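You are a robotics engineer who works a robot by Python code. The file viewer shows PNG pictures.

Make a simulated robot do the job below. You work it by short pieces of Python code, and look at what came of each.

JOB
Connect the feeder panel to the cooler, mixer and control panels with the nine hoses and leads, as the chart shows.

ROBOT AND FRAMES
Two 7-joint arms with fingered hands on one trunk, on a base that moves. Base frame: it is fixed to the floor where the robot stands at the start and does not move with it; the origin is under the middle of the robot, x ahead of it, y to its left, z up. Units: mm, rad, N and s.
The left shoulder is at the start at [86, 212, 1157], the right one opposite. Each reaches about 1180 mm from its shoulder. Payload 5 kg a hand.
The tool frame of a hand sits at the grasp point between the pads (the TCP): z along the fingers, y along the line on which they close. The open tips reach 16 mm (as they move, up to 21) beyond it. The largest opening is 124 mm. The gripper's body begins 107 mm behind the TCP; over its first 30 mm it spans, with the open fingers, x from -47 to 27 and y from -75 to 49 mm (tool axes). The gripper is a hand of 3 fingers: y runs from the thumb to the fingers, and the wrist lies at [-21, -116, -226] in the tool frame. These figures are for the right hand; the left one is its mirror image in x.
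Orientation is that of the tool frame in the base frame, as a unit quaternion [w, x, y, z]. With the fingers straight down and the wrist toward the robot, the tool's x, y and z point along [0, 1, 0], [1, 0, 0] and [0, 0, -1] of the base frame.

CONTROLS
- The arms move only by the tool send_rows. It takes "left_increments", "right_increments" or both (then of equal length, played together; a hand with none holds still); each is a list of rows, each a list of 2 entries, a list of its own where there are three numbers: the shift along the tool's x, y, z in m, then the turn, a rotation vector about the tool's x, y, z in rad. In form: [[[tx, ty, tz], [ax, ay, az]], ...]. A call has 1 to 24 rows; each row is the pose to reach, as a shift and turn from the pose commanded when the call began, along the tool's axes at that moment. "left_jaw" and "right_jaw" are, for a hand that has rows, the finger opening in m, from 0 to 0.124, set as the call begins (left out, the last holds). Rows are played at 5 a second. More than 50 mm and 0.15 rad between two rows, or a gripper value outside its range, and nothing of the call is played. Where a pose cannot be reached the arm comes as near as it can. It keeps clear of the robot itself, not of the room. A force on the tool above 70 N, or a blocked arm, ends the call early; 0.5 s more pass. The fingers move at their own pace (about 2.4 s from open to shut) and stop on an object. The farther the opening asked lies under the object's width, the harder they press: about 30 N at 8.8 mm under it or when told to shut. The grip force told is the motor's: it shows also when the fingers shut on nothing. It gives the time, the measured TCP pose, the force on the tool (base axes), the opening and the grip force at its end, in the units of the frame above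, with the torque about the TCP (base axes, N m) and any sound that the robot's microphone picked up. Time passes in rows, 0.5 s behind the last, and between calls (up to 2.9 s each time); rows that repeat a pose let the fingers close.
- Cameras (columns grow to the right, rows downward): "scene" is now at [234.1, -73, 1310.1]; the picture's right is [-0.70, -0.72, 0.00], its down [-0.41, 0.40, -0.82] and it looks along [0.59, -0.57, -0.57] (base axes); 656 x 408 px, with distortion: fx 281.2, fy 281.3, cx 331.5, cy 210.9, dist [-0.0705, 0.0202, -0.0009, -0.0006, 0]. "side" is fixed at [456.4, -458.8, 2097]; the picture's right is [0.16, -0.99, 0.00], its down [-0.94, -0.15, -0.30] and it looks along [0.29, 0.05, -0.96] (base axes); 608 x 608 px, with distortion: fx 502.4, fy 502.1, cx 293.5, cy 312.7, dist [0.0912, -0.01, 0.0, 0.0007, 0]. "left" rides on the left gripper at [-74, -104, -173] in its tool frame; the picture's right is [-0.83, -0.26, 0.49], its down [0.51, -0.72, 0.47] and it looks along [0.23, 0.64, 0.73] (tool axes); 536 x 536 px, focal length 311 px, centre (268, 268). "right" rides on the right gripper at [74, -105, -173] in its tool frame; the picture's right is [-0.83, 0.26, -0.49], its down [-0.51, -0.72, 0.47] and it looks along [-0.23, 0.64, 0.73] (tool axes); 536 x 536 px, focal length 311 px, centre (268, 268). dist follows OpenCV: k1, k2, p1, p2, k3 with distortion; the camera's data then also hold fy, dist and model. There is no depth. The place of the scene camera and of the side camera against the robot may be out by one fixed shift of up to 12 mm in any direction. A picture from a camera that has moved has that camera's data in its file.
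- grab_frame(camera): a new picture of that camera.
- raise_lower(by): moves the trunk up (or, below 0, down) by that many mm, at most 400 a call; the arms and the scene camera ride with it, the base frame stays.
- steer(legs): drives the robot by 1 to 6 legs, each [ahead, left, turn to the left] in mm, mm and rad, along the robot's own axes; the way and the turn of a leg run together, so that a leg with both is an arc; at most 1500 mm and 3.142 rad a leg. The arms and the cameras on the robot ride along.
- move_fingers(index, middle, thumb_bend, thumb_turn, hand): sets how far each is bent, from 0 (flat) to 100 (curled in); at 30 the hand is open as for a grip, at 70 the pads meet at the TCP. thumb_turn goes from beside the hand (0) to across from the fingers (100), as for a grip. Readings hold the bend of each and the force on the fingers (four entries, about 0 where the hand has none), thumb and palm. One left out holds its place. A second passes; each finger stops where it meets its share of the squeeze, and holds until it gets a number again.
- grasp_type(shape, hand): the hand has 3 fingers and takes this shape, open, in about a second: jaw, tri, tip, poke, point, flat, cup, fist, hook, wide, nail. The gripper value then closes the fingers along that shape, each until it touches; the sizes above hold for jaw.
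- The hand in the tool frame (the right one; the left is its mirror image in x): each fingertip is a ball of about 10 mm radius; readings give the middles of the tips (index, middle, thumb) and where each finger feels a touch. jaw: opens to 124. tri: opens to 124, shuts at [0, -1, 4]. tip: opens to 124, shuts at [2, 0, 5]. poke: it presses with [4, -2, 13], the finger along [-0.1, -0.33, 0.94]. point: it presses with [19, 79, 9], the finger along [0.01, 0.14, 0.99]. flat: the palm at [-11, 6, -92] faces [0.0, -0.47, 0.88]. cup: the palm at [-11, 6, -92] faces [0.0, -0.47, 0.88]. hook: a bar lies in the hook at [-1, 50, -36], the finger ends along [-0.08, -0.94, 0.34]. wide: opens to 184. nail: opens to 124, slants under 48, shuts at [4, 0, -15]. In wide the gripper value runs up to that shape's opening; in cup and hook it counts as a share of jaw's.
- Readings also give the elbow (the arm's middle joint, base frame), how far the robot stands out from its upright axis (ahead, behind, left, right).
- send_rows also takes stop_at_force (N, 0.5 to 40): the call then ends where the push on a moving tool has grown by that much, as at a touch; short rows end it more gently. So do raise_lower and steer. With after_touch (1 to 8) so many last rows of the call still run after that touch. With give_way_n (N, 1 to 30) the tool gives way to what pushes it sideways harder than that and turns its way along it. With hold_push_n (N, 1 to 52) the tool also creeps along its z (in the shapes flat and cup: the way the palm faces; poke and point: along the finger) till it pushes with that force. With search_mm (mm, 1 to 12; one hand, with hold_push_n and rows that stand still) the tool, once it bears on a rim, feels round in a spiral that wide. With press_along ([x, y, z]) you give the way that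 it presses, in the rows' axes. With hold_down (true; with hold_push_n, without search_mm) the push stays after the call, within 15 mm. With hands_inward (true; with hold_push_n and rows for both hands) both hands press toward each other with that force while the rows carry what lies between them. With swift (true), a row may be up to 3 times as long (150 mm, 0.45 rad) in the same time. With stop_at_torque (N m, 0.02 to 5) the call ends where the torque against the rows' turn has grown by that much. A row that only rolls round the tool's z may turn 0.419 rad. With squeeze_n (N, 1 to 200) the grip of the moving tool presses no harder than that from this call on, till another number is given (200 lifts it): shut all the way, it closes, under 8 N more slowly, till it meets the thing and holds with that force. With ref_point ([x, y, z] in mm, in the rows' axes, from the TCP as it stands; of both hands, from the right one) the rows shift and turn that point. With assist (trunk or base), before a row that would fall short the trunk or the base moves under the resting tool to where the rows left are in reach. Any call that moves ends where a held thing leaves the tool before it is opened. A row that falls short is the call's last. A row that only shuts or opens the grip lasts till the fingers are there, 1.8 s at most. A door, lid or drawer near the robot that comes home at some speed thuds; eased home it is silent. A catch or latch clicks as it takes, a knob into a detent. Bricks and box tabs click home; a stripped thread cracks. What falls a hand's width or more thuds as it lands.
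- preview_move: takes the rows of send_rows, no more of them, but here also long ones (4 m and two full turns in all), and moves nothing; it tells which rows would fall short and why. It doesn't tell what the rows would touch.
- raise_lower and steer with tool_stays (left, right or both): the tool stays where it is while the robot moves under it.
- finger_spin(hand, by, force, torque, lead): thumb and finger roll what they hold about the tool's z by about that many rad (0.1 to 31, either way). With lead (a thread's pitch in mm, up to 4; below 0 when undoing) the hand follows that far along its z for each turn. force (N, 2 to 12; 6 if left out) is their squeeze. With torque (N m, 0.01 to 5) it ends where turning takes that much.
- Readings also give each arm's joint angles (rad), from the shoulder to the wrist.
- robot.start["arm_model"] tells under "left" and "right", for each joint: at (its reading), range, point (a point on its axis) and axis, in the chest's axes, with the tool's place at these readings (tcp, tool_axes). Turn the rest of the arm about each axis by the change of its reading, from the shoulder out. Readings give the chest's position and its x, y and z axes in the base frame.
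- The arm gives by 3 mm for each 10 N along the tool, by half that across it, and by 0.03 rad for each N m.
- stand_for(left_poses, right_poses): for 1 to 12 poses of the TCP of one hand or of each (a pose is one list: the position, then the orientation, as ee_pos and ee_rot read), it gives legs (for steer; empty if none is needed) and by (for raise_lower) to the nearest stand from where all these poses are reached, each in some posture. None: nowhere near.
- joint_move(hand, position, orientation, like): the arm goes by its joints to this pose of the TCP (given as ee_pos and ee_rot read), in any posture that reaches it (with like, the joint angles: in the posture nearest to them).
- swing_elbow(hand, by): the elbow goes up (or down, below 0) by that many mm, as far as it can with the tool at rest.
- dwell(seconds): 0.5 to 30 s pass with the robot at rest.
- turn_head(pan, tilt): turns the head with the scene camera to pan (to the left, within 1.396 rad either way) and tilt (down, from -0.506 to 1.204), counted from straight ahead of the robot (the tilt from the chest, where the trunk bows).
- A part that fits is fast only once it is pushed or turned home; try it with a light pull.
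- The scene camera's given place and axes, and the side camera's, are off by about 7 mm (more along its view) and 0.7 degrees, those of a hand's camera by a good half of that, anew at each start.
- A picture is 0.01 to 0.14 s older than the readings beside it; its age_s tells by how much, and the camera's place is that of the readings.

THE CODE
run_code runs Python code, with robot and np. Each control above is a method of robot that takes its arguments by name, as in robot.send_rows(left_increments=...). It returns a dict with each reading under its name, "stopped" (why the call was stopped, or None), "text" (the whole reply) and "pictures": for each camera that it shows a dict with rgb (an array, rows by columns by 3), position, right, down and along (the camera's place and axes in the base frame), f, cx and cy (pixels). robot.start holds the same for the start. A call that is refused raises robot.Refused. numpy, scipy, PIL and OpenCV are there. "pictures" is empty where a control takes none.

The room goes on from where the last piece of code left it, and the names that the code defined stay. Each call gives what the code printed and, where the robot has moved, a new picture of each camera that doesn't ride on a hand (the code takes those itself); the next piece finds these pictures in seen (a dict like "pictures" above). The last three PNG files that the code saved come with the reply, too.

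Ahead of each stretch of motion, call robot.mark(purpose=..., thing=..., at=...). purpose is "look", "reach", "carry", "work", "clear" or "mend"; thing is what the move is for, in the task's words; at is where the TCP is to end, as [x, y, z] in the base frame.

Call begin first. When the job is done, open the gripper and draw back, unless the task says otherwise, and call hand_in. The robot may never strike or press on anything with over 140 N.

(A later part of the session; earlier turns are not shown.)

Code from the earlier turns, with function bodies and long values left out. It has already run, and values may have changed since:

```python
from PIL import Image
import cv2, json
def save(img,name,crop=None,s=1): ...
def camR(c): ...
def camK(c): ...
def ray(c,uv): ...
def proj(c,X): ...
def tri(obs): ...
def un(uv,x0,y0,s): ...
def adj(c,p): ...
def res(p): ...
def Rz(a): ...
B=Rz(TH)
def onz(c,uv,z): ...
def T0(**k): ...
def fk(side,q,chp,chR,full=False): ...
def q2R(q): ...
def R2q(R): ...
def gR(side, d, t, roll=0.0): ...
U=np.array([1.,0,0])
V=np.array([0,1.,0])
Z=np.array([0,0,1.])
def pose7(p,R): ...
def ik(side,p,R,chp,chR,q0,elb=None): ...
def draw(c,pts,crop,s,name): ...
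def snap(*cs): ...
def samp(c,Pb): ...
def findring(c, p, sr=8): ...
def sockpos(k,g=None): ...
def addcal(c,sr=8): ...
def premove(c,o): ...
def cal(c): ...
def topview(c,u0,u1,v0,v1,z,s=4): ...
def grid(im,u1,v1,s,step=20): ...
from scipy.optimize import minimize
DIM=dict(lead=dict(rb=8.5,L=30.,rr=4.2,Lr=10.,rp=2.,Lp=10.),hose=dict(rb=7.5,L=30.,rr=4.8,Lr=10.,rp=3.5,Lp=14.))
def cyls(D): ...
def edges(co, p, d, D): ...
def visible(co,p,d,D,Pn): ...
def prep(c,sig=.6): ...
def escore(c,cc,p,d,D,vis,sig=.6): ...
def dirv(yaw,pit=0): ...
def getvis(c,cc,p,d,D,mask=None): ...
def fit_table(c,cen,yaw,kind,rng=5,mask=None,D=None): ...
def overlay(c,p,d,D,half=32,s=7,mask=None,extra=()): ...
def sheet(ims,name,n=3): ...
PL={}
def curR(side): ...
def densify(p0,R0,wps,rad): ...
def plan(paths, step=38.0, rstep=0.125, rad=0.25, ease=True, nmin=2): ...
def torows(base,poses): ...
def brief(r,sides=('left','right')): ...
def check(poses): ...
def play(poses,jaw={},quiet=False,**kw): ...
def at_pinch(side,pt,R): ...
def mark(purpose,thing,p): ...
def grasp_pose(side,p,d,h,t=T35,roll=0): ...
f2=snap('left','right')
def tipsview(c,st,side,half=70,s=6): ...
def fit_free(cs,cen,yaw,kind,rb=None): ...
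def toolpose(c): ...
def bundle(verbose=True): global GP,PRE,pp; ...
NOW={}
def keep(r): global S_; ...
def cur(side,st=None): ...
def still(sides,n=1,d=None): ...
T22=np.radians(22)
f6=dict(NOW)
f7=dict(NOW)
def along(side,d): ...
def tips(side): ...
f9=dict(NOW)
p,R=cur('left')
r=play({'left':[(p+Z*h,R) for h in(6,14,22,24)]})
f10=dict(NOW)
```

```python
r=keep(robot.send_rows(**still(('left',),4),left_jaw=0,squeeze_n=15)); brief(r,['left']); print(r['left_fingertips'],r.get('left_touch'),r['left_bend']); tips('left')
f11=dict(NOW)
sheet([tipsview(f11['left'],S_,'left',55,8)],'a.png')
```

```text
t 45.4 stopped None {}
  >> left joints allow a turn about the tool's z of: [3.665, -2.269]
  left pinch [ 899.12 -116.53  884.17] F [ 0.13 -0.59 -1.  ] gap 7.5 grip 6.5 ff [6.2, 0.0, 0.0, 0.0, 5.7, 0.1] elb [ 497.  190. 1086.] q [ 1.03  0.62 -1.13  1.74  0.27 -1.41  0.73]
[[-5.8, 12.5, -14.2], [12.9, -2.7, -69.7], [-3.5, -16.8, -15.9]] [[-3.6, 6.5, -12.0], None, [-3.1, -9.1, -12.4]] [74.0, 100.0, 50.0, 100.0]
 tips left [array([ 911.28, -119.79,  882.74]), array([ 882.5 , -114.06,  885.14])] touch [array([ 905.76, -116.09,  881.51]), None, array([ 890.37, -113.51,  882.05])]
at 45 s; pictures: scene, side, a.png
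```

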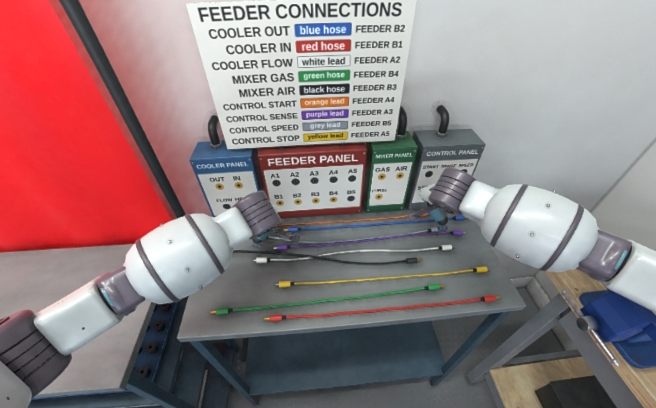

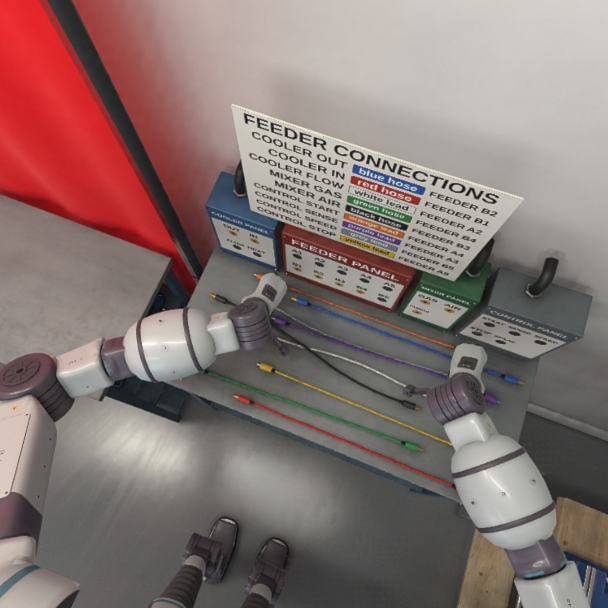

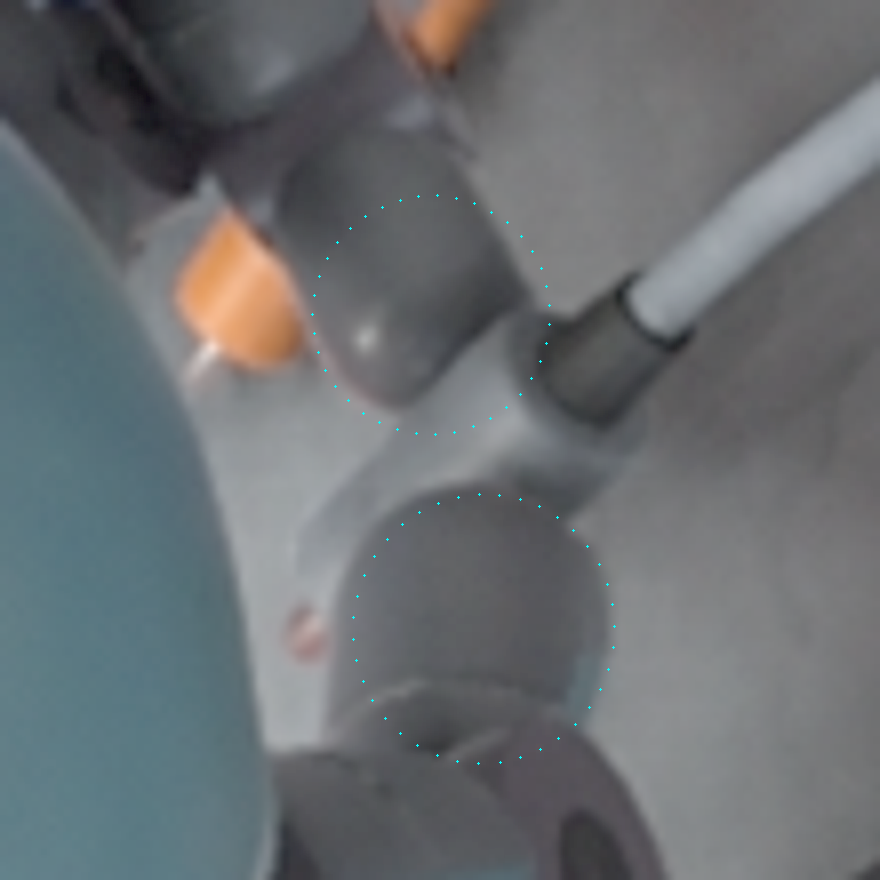

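```python
r=keep(robot.dwell(seconds=1.5)); brief(r,['left']); print(r['left_fingertips'],r.get('left_touch'),r['left_bend']); tips('left')
f12=dict(NOW)
sheet([tipsview(f12['left'],S_,'left',55,8)],'a.png')
```

```text
t 46.9 stopped None {}
  left pinch [ 899.12 -116.53  884.17] F [ 0.01 -0.51 -0.5 ] gap 7.5 grip 6.7 ff [6.3, 0.0, 0.0, 0.0, 5.7, 0.0] elb [ 497.  190. 1086.] q [ 1.03  0.62 -1.13  1.74  0.27 -1.41  0.73]
[[-5.8, 12.5, -14.2], [13.2, -2.7, -70.9], [-3.5, -16.8, -15.9]] [[-4.7, 5.5, -12.6], None, [-3.7, -9.2, -12.1]] [74.0, 100.0, 50.0, 100.0]
 tips left [array([ 911.28, -119.79,  882.74]), array([ 882.5 , -114.06,  885.14])] touch [array([ 904.59, -117.17,  881.66]), None, array([ 890.21, -113.94,  881.55])]
at 47 s; pictures: scene, side, a.png
```

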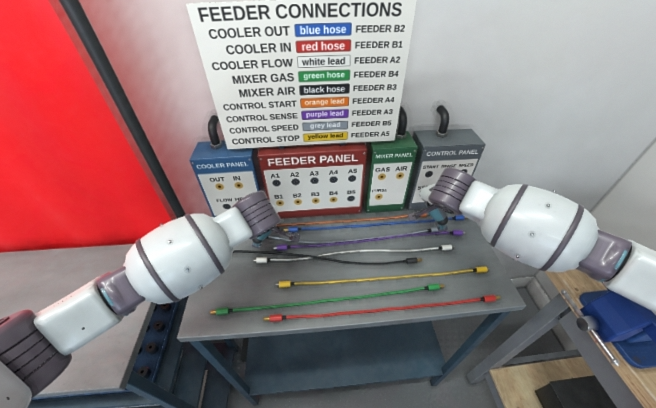

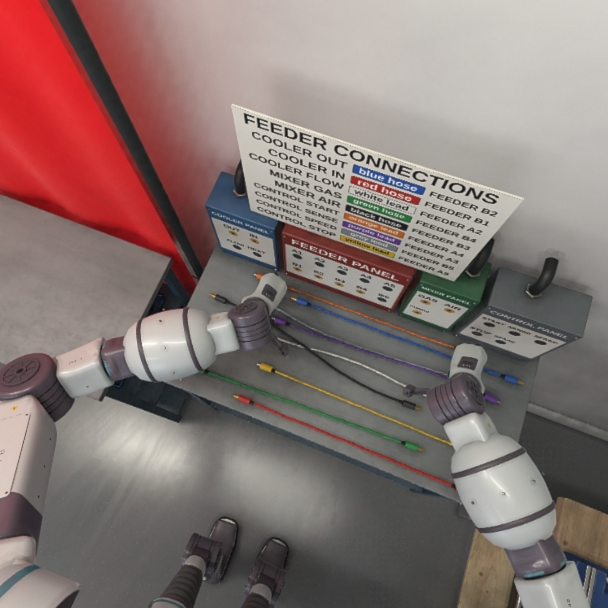

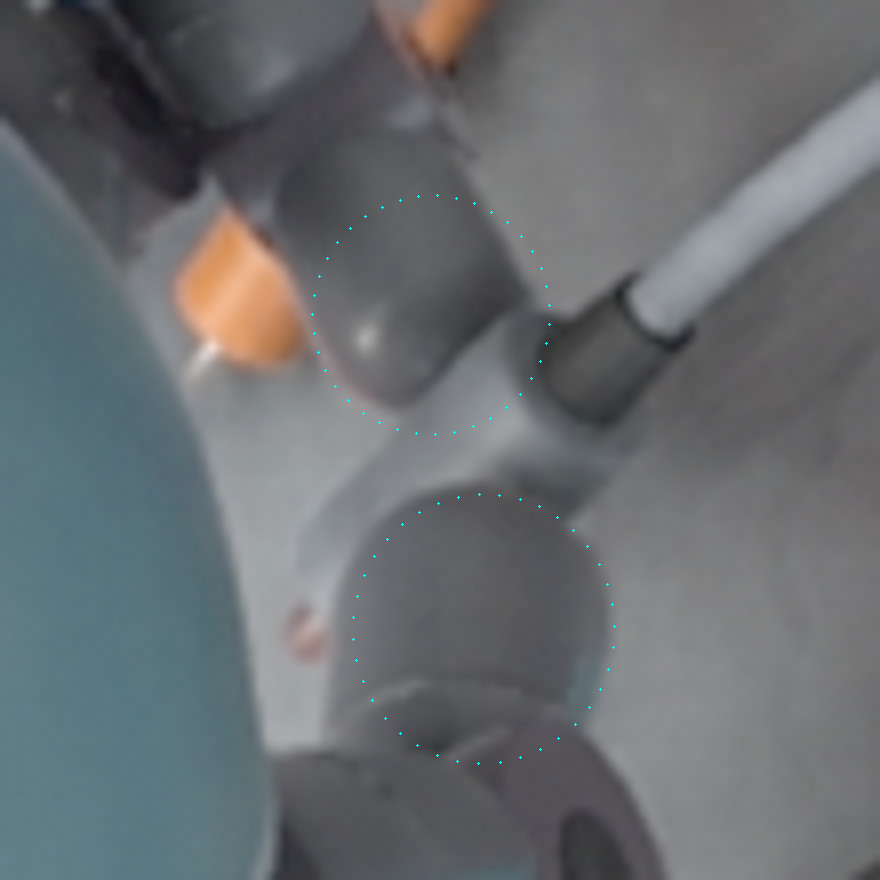

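```python
r=keep(robot.send_rows(**still(('left',),6),left_jaw=0,squeeze_n=200)); brief(r,['left']); print(r['left_fingertips'],r.get('left_touch'),r['left_bend']); tips('left')
f13=dict(NOW)
sheet([tipsview(f13['left'],S_,'left',55,8)],'a.png')
```

```text
t 48.2 stopped None {}
  >> left joints allow a turn about the tool's z of: [3.665, -2.269]
  left pinch [ 899.12 -116.53  884.17] F [-0.62 -0.44 -0.4 ] gap 6.9 grip 13.5 ff [11.6, 0.1, 0.0, 0.0, 11.4, 0.1] elb [ 497.  190. 1086.] q [ 1.03  0.62 -1.13  1.74  0.27 -1.41  0.73]
[[-5.8, 12.5, -14.2], [13.2, -2.7, -70.9], [-3.5, -16.8, -15.9]] [[-3.5, 6.5, -8.8], None, [-3.1, -8.4, -10.4]] [74.0, 100.0, 50.0, 100.0]
 tips left [array([ 911.28, -119.79,  882.74]), array([ 882.5 , -114.06,  885.14])] touch [array([ 905.95, -114.81,  878.58]), None, array([ 891.17, -112.88,  880.19])]
at 48 s; pictures: scene, side, a.png
```

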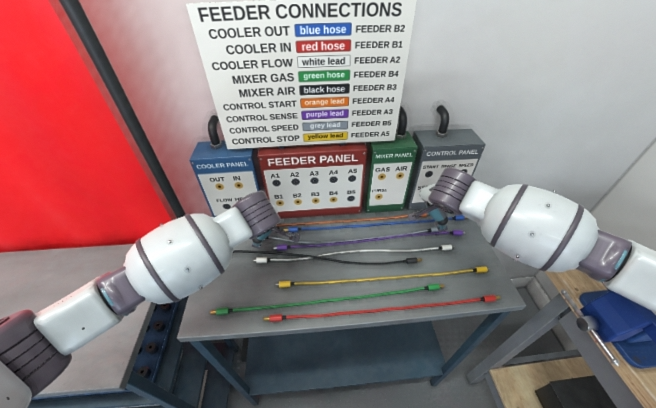

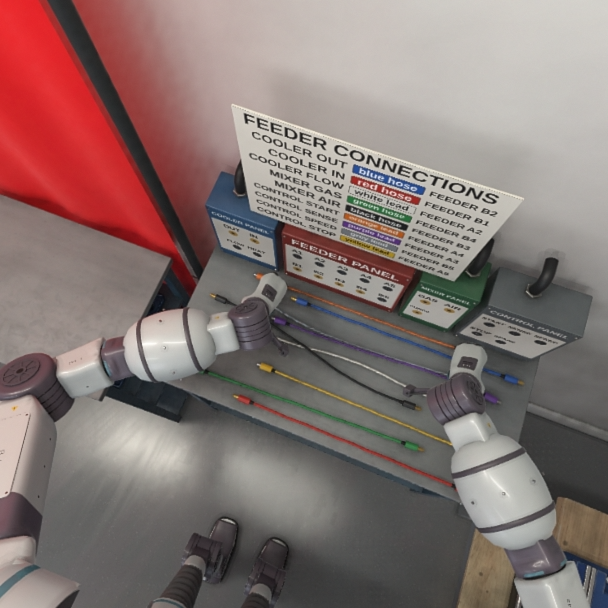

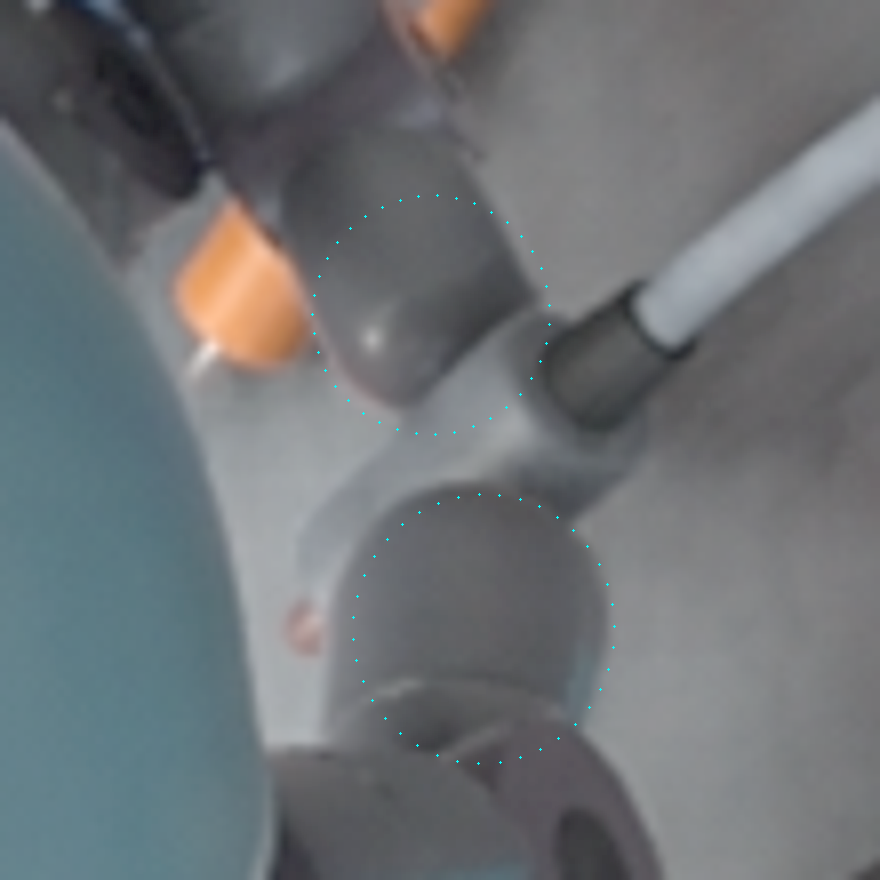

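```python
def lean(side,a): return np.radians(a)*(1 if side=='right' else -1)
p,d=PL['gyR']
def gp(side,p,d,h,off=(0,0,0),t=T22,ln=2):
    a,R=grasp_pose(side,p,d,h,t=t,roll=lean(side,ln)); return a+np.array(off,float),R
w=[gp('right',p,d,32,(1,0,0)),gp('right',p,d,20,(3,0,0)),gp('right',p,d,18.5,(12,0,0)),gp('right',p,d,13,(14.5,0,0))]
print([w[-1][0]+w[-1][1]@np.array(S_['right_fingertips'][i]) for i in(0,2)])
mark('reach','grey lead',w[-1][0])
r=play(plan({'right':w},step=7,rad=.2),jaw=dict(right=18),stop_at_force=4); tips('right')
f14=dict(NOW)
sheet([tipsview(f14['right'],S_,'right',55,8)],'a.png')
```

```text
[array([ 930.09, -652.32,  861.94]), array([ 885.13, -655.95,  864.15])]
t 51.3 stopped None {}
  >> right joints allow a turn about the tool's z of: [1.571, -3.491]
  right pinch [ 910.03 -654.17  864.65] F [-0.29 -0.06  1.3 ] gap 17.0 grip 0.1 ff [0.0, 0.0, 0.1, 0.0, 0.1, 0.0] elb [ 424. -854. 1140.] q [ 0.95  0.94 -1.06  1.7   0.35 -1.12  0.72]
 tips right [array([ 928.48, -652.93,  862.56]), array([ 890.45, -655.84,  865.55])] touch []
at 51 s; pictures: scene, side, a.png
```

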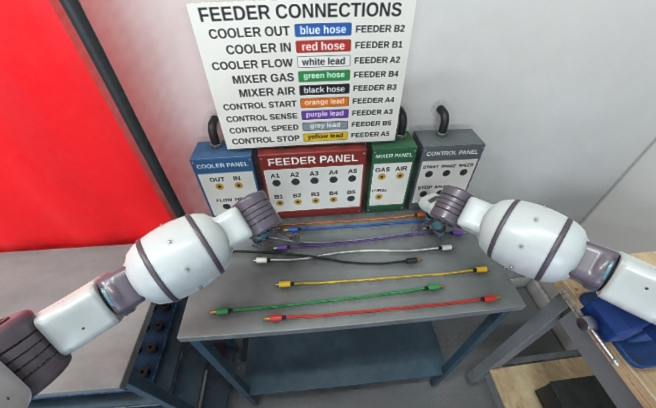

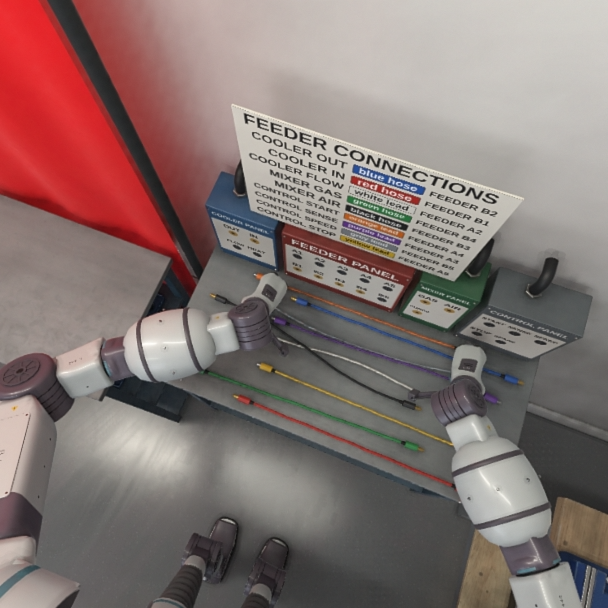

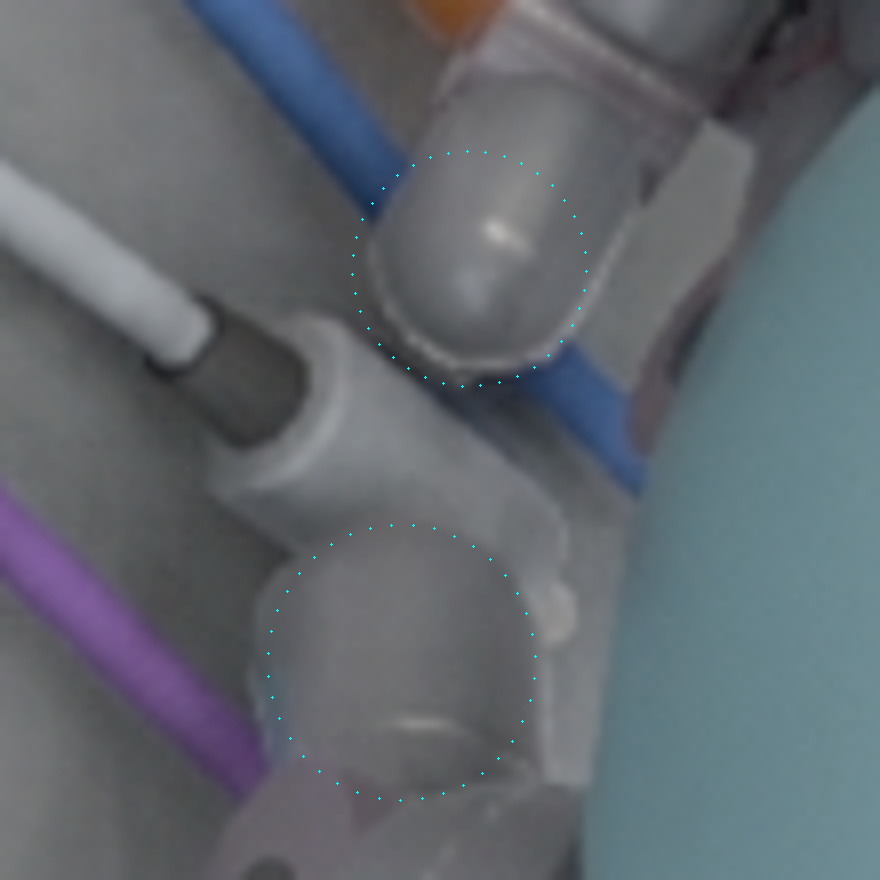

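```python
r=keep(robot.send_rows(**still(('right',),5),hold_push_n=3,press_along=along('right',-Z))); brief(r,['right']); tips('right')
r=keep(robot.send_rows(**still(('right',),4),right_jaw=0,squeeze_n=5,hold_push_n=3,press_along=along('right',-Z))); brief(r,['right']); tips('right')
fa=dict(NOW)
sheet([tipsview(fa['right'],S_,'right',55,8)],'a.png')
```

```text
t 52.5 stopped None {}
  >> right joints allow a turn about the tool's z of: [1.571, -3.491]
  right pinch [ 908.7  -654.29  864.27] F [-1.05 -1.77  1.5 ] gap 17.1 grip 0.0 ff [0.0, 0.1, 0.1, 0.0, 0.0, 0.0] elb [ 423. -857. 1137.] q [ 0.95  0.95 -1.06  1.7   0.35 -1.11  0.72]
 tips right [array([ 927.14, -652.9 ,  862.22]), array([ 889.13, -656.1 ,  865.12])] touch []
t 54.1 stopped None {}
  >> right joints allow a turn about the tool's z of: [1.571, -3.491]
  right pinch [ 909.11 -654.14  863.44] F [ 0.64 -0.58  2.  ] gap 10.4 grip 5.4 ff [3.2, 0.0, 0.0, 0.0, 3.0, 0.0] elb [ 423. -857. 1137.] q [ 0.95  0.95 -1.06  1.7   0.35 -1.11  0.72]
 tips right [array([ 924.26, -653.42,  862.06]), array([ 894.42, -655.41,  864.2 ])] touch [array([ 917.25, -655.96,  858.21]), None, array([ 902.77, -654.92,  860.11])]
at 54 s; pictures: scene, side, a.png
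```

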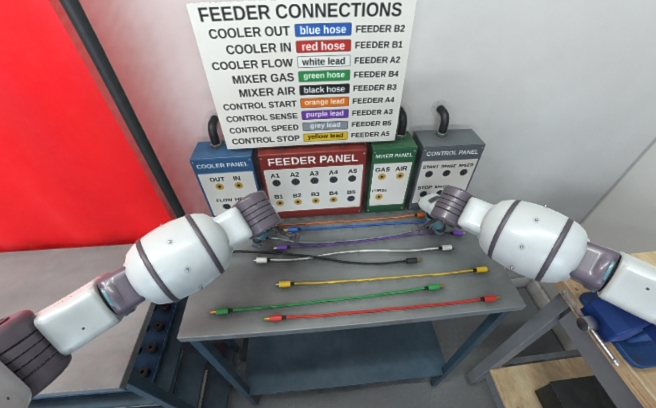

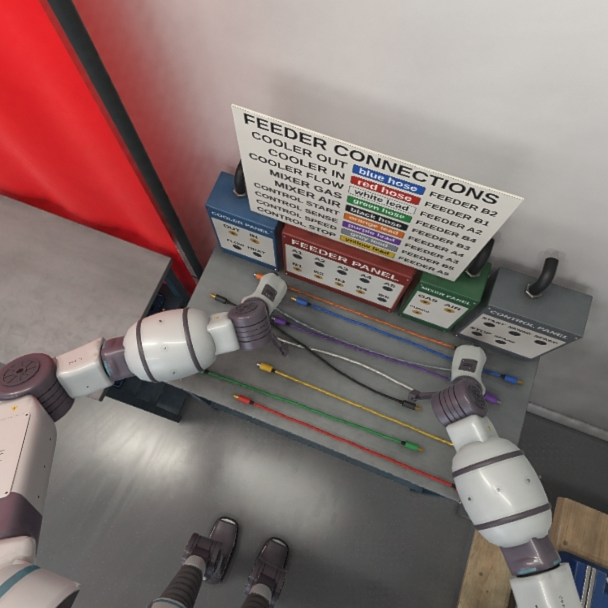

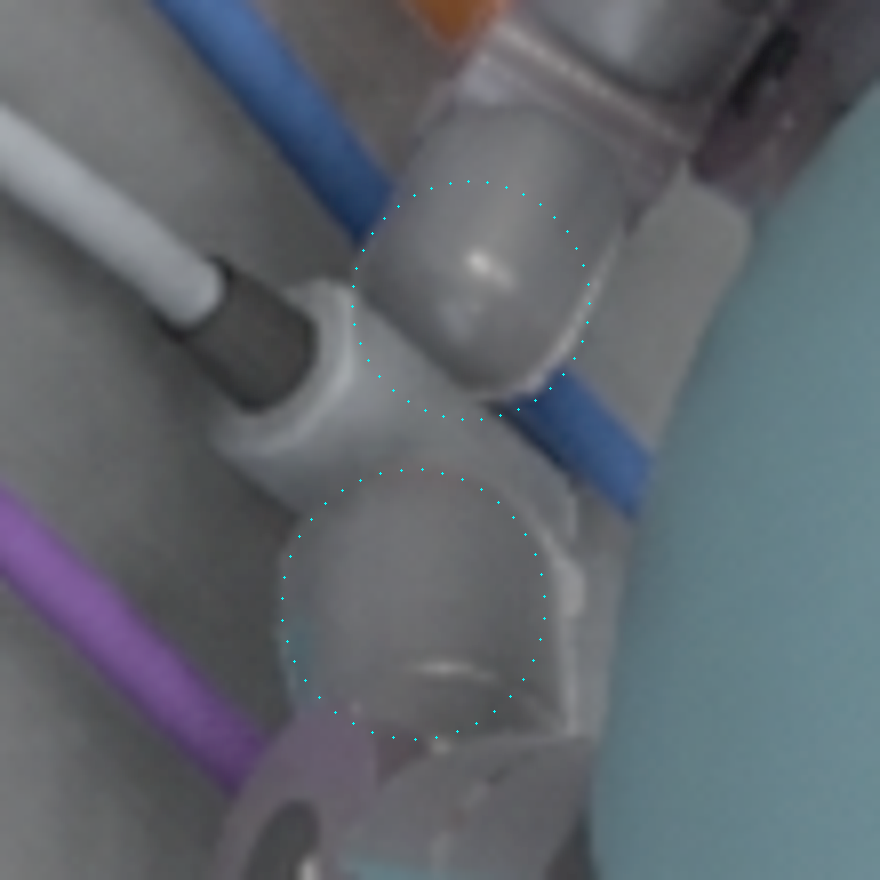

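```python
mark('carry','grey lead',sockpos('SPEED')-18*U)
p,R=cur('right')
r=play({'right':[(p+Z*h+V*h*.1,R) for h in(6,14,22,24)]}); tips('right')
fb=dict(NOW)
if not r['stopped']:
    r=keep(robot.send_rows(**still(('right',),4),right_jaw=0,squeeze_n=200)); brief(r); tips('right'); tips('left')
fc=dict(NOW)
sheet([tipsview(fb['right'],S_,'right',45,6),tipsview(fc['right'],S_,'right',45,6),tipsview(fc['left'],S_,'left',45,6)],'a.png')
```

```text
t 55.2 stopped None {}
  >> right joints allow a turn about the tool's z of: [3.491, -3.491]
  right pinch [ 910.77 -651.42  888.07] F [ 0.23 -0.56 -0.4 ] gap 9.8 grip 5.5 ff [3.1, 0.0, 0.0, 0.0, 2.9, 0.1] elb [ 425. -856. 1148.] q [ 0.97  0.95 -1.04  1.73  0.38 -1.15  0.7 ]
 tips right [array([ 925.93, -648.87,  885.85]), array([ 896.09, -652.71,  888.83])] touch [array([ 918.69, -651.79,  883.54]), None, array([ 903.87, -651.48,  885.06])]
t 56.1 stopped None {}
  >> right joints allow a turn about the tool's z of: [3.491, -3.491]
  left pinch [ 899.13 -116.52  884.29] F [ 0.63 -0.07 -0.6 ] gap 6.9 grip 13.6 ff [11.6, 0.0, 0.0, 0.1, 11.3, 0.0] elb [ 497.  190. 1086.] q [ 1.03  0.62 -1.13  1.74  0.27 -1.41  0.73]
  right pinch [ 910.5  -651.59  887.79] F [-0.43  0.11 -0.3 ] gap 8.0 grip 13.2 ff [9.7, 0.1, 0.0, 0.1, 9.9, 0.1] elb [ 425. -856. 1148.] q [ 0.97  0.95 -1.04  1.73  0.38 -1.15  0.7 ]
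 tips right [array([ 924.22, -648.45,  885.56]), array([ 895.01, -653.53,  887.06])] touch [array([ 917.71, -657.03,  881.48]), None, array([ 903.26, -656.94,  878.7 ])]
 tips left [array([ 911.29, -119.78,  882.86]), array([ 882.52, -114.05,  885.26])] touch [array([ 905.42, -114.4 ,  878.18]), None, array([ 890.6 , -112.69,  881.97])]
at 56 s; pictures: scene, side, a.png
```

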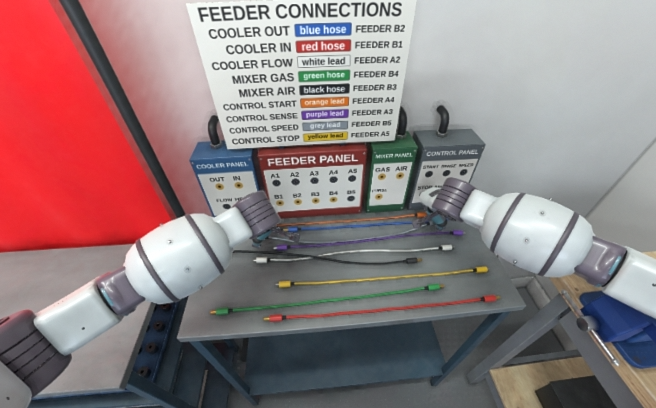

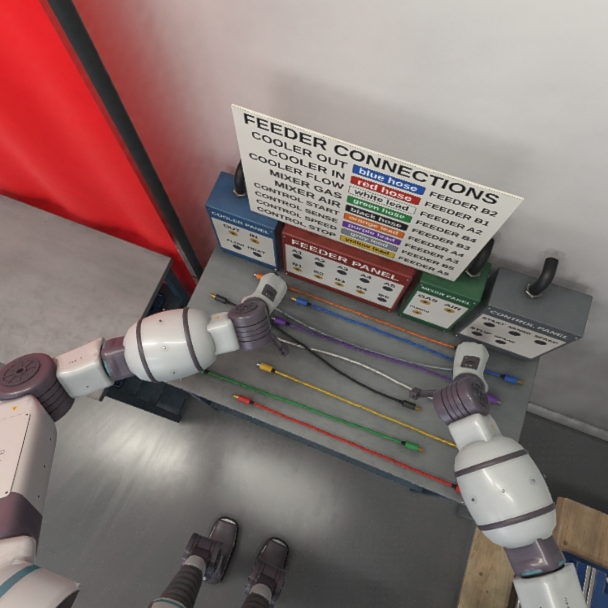

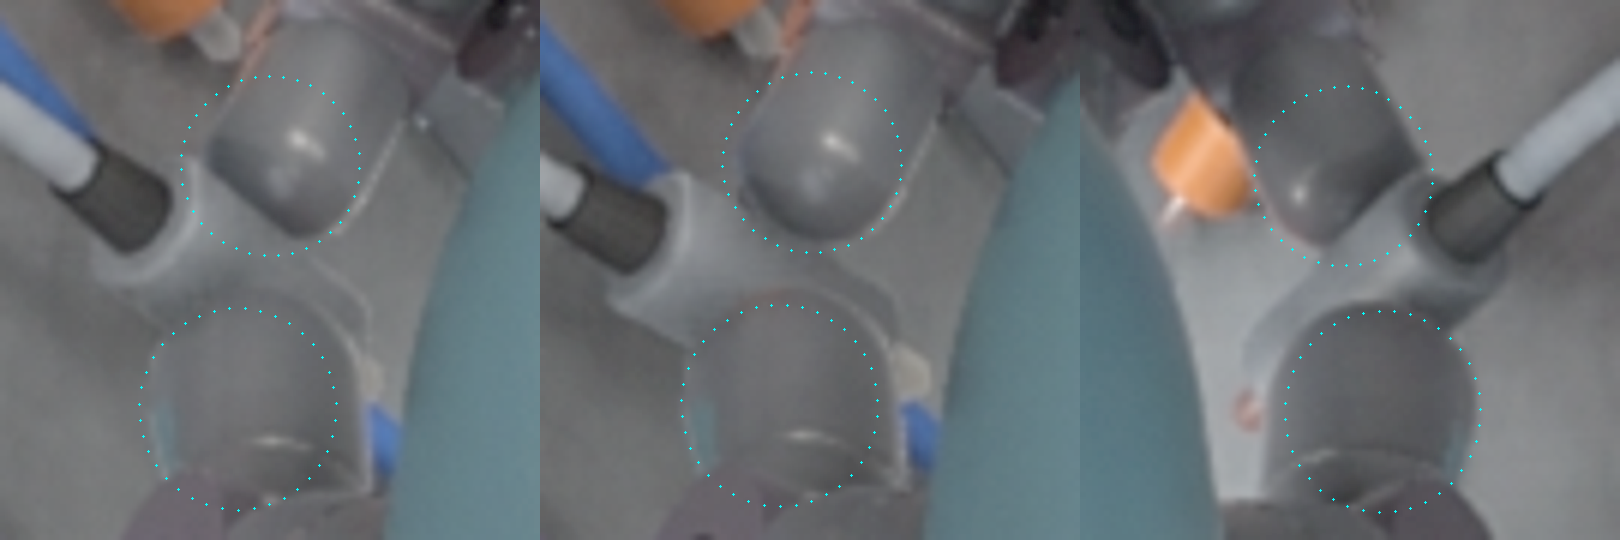

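```python
DIM['lead'].update(rb=7.4,rp=2.4,Lp=12.5,rr=4.3)
def handmask(c,st=None,rad=11.3):
    side=c['name']; st=st or c['st']; cc=cal(c); p,R=toolpose(c); sg=1 if side=='right' else -1
    t=np.array(st[side+'_fingertips'][2],float); ip=t+np.array([0,-29.5,-14.7])
    m=np.zeros((536,536),np.uint8)
    for a in np.linspace(0,1,8):
        x=B@(p+R@(t+a*(ip-t))); q=proj(cc,x)[0]; rr=cc['f']*rad/((x-cc['position'])@camR(cc))[2]
        cv2.circle(m,(int(round(q[0]*16)),int(round(q[1]*16))),int(rr*16),1,-1,shift=4)
    return m>0
def fit_hand(c,D,x0=None,others=(),verbose=True,t0=22,wide=True):
    # plug pose in the tool frame: x = (axial shift, y, normal shift, slant*20, yaw*20); point at s=-18.5
    side=c['name']; st=c['st']; cc=cal(c); p,R=toolpose(c); sg=1 if side=='right' else -1
    tp=np.array(st[side+'_fingertips'],float); mid=(tp[0]+tp[2])/2; mask=handmask(c)
    def pdT(x):
        t=x[3]/20; yw=x[4]/20; d=np.array([-sg*np.cos(t)*np.cos(yw),np.sin(yw),np.sin(t)*np.cos(yw)]); n=np.array([sg*np.sin(t),0,np.cos(t)])
        return mid+x[0]*d+np.array([0,x[1],0])+x[2]*n+18.5*d,d
    def pd(x): a,d=pdT(x); return p+R@a,R@d
    def cost(x,sig,vis,ov):
        s=escore(c,cc,*pd(x),D,vis,sig)+sum(w*escore(o,oc,*pd(x),D,v,sig) for (o,oc,w),v in zip(oth,ov))
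        return -s+3*((x[1]-.7)/1.)**2+1*((x[2]-6)/3)**2+.5*(x[0]/5)**2+.5*(x[4]/3)**2
    oth=[(o,cal(o),w) for o,w in others]
    starts=[np.array([a,.7,6,np.radians(t)*20,0.]) for a in(-3,0,3) for t in(t0,t0-10)] if x0 is None else [np.array(x0,float)]
    best=None
    for x in starts:
        for sig in((1.5,.9,.6) if wide else (.9,.6)):
            vis=getvis(c,cc,*pd(x),D,mask); ov=[getvis(o,oc,*pd(x),D) for o,oc,w in oth]
            s=minimize(cost,x,args=(sig,vis,ov),method='Nelder-Mead',options=dict(initial_simplex=np.vstack([x,x+np.eye(5)*.9]),xatol=.04,fatol=.05)); x=s.x
        sc_=s.fun/vis.sum()
        if verbose>1: print(x,sc_)
        if best is None or sc_<best[0]: best=(sc_,x)
    x=best[1]; a,d=pdT(x)
    if verbose: print(side,'s at pinch %.1f y %.1f below %.1f slant %.1f yaw %.1f'%(-18.5-x[0],x[1],x[2],np.degrees(x[3]/20),np.degrees(x[4]/20)),'tip(tool)',a+D['Lp']*d,'score %.2f'%best[0])
    return dict(x=x,a=a,d=d,im=overlay(c,*pd(x),D,40,9,mask))
H={}
for s_ in('left','right'): H[s_]=fit_hand(fc[s_],DIM['lead'],verbose=2)
sheet([H[s_]['im'] for s_ in H],'a.png')
```

```text
[0.24 1.01 4.89 6.84 0.18] -4.041537221296054
[-4.2   0.58  6.52  6.71  3.27] -2.9320551149423864
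[-3.12  0.95  4.47  9.49  2.46] -3.906234263023644
[0.09 1.05 4.79 6.88 0.34] -4.039694913272335
[-2.9   0.82  4.39  9.28  2.25] -3.9113862604989476
[0.05 0.87 4.7  6.84 0.16] -4.0395974384861955
left s at pinch -18.7 y 1.0 below 4.9 slant 19.6 yaw 0.5 tip(tool) [23.14 -0.85  0.03] score -4.04
[-0.68  0.51 10.8   4.95 -3.03] -3.1652102490476115
[-1.89  0.83 12.85 -0.38 -2.24] -3.814172067287434
[-0.7   0.53 10.8   4.73 -3.17] -3.164515874973452
[ 2.86  0.65  7.34  4.62 -2.15] -2.9939179869399073
[ 2.14  0.81  7.77  8.13 -0.05] -2.8654962454687034
[ 2.87  0.69  7.41  4.39 -2.36] -2.9979869542836846
right s at pinch -16.6 y 0.8 below 12.9 slant -1.1 yaw -6.4 tip(tool) [-24.22  -3.33  -2.6 ] score -3.81
at 56 s; pictures: a.png
```

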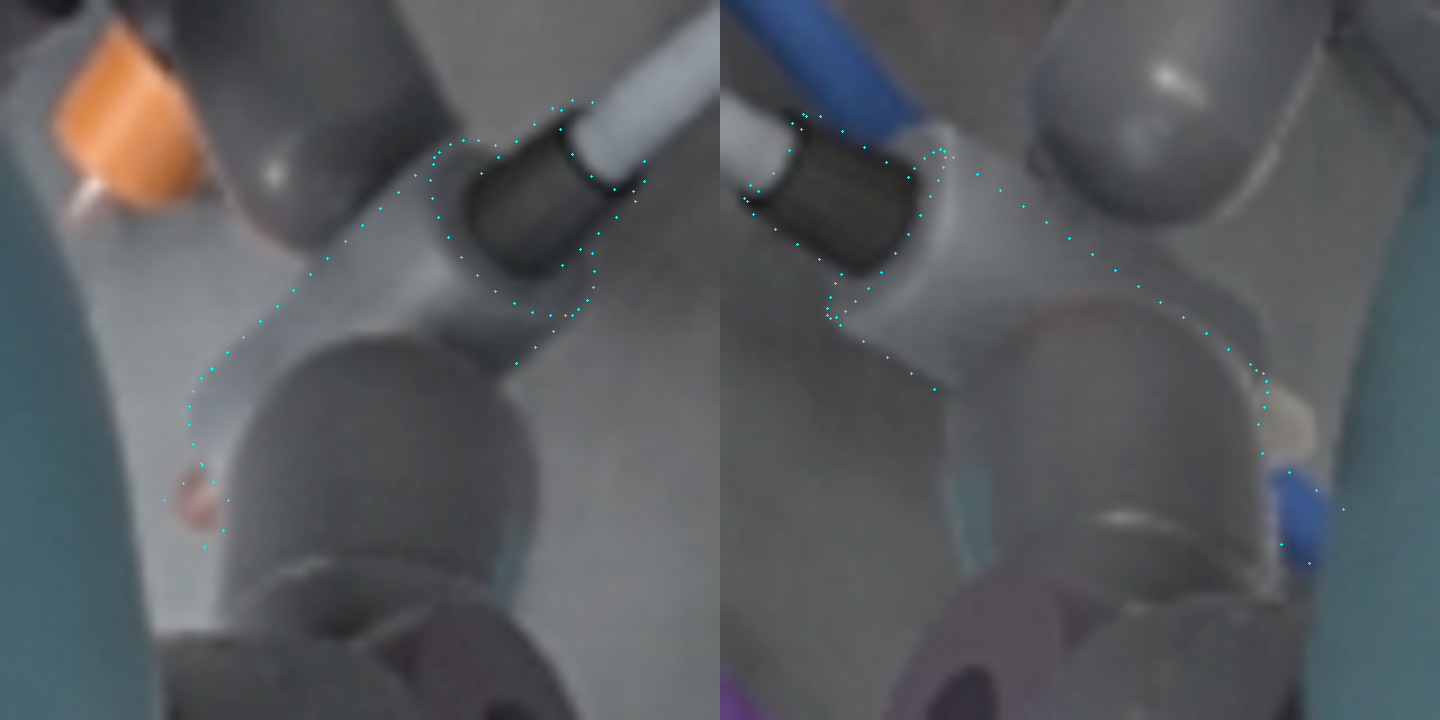

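```python
DIM['lead'].update(rp=2.2,Lp=12.)
ims=[]
for t in(0,6,12):
  for yw in(0,6):
    h=fit_hand(fc['right'],DIM['lead'],x0=[-1,.7,9,np.radians(t)*20,np.radians(yw)*20]); ims.append(cv2.resize(h['im'],(480,480),interpolation=cv2.INTER_AREA))
h=fit_hand(fb['right'],DIM['lead'],x0=[-1,.7,6,np.radians(15)*20,0]); ims.append(cv2.resize(h['im'],(480,480),interpolation=cv2.INTER_AREA))
sheet(ims,'a.png',3)
print(S_['right_fingertips'],S_['right_touch'])
```

```text
right s at pinch -15.0 y 0.7 below 8.6 slant 4.8 yaw 5.5 tip(tool) [-21.12   2.35  -4.05] score -3.94
right s at pinch -15.0 y 0.7 below 8.7 slant 4.5 yaw 5.2 tip(tool) [-21.2    2.26  -4.09] score -3.94
right s at pinch -14.6 y 0.3 below 7.8 slant 7.2 yaw 6.3 tip(tool) [-20.33   2.35  -3.85] score -3.94
right s at pinch -15.0 y 0.6 below 8.6 slant 4.8 yaw 5.5 tip(tool) [-21.12   2.32  -4.08] score -3.94
right s at pinch -16.0 y 0.6 below 11.4 slant 10.2 yaw 2.4 tip(tool) [-20.59   0.86   1.3 ] score -3.84
right s at pinch -15.2 y -0.0 below 7.2 slant 15.6 yaw 12.1 tip(tool) [-18.73   4.78  -0.84] score -3.66
right s at pinch -16.6 y 0.9 below 7.1 slant 18.6 yaw 4.8 tip(tool) [-20.09   3.52   0.28] score -3.83
[[6.9, 13.8, -14.3], [-12.7, -2.5, -70.9], [3.0, -15.6, -15.5]] [[0.8, 6.6, -7.7], None, [2.6, -7.9, -6.0]]
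at 56 s; pictures: a.png
```

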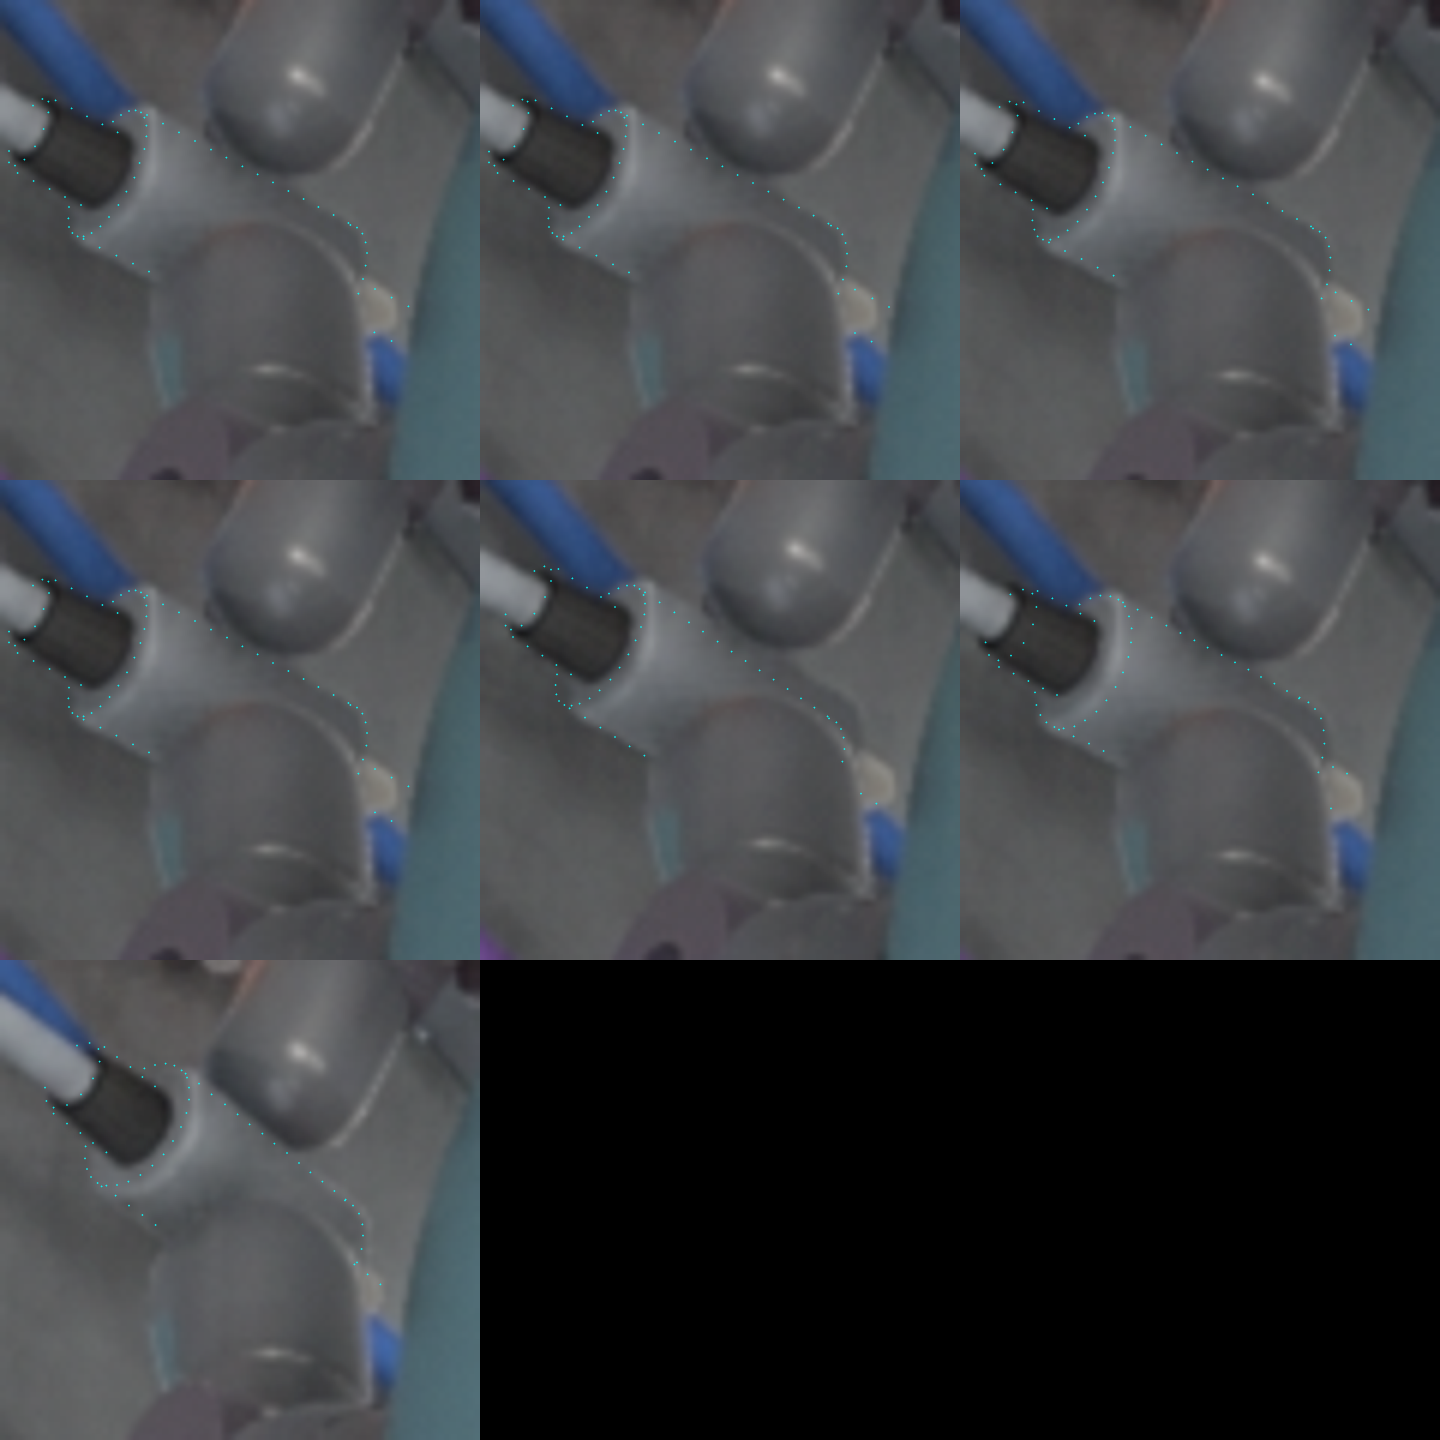

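```python
def toolgrid(c,xplane,crop,s,name=None):
    cc=cal(c); p,R=toolpose(c); x0,y0,x1,y1=crop
    im=np.array(Image.fromarray(c['rgb']).crop(crop).resize(((x1-x0)*s,(y1-y0)*s),Image.BICUBIC)); im=(255*(im/255.)**.5).astype(np.uint8)
    for y in range(-40,81,20):
        for z in range(-100,21,20):
            q=proj(cc,B@(p+R@np.array([xplane,y,z])))[0]; q=(int((q[0]-x0+.5)*s),int((q[1]-y0+.5)*s))
            cv2.circle(im,q,2,(255,255,0),-1); cv2.putText(im,f'{y},{z}',q,0,.35,(255,255,0))
    return im
sheet([toolgrid(f7['left'],6,(160,170,300,340),5),toolgrid(f13['left'],6,(160,170,300,340),5),toolgrid(f6['left'],6,(160,170,300,340),5),toolgrid(f2['left'],6,(160,170,300,340),5)],'a.png',2)
```

```text
at 56 s; pictures: a.png
```

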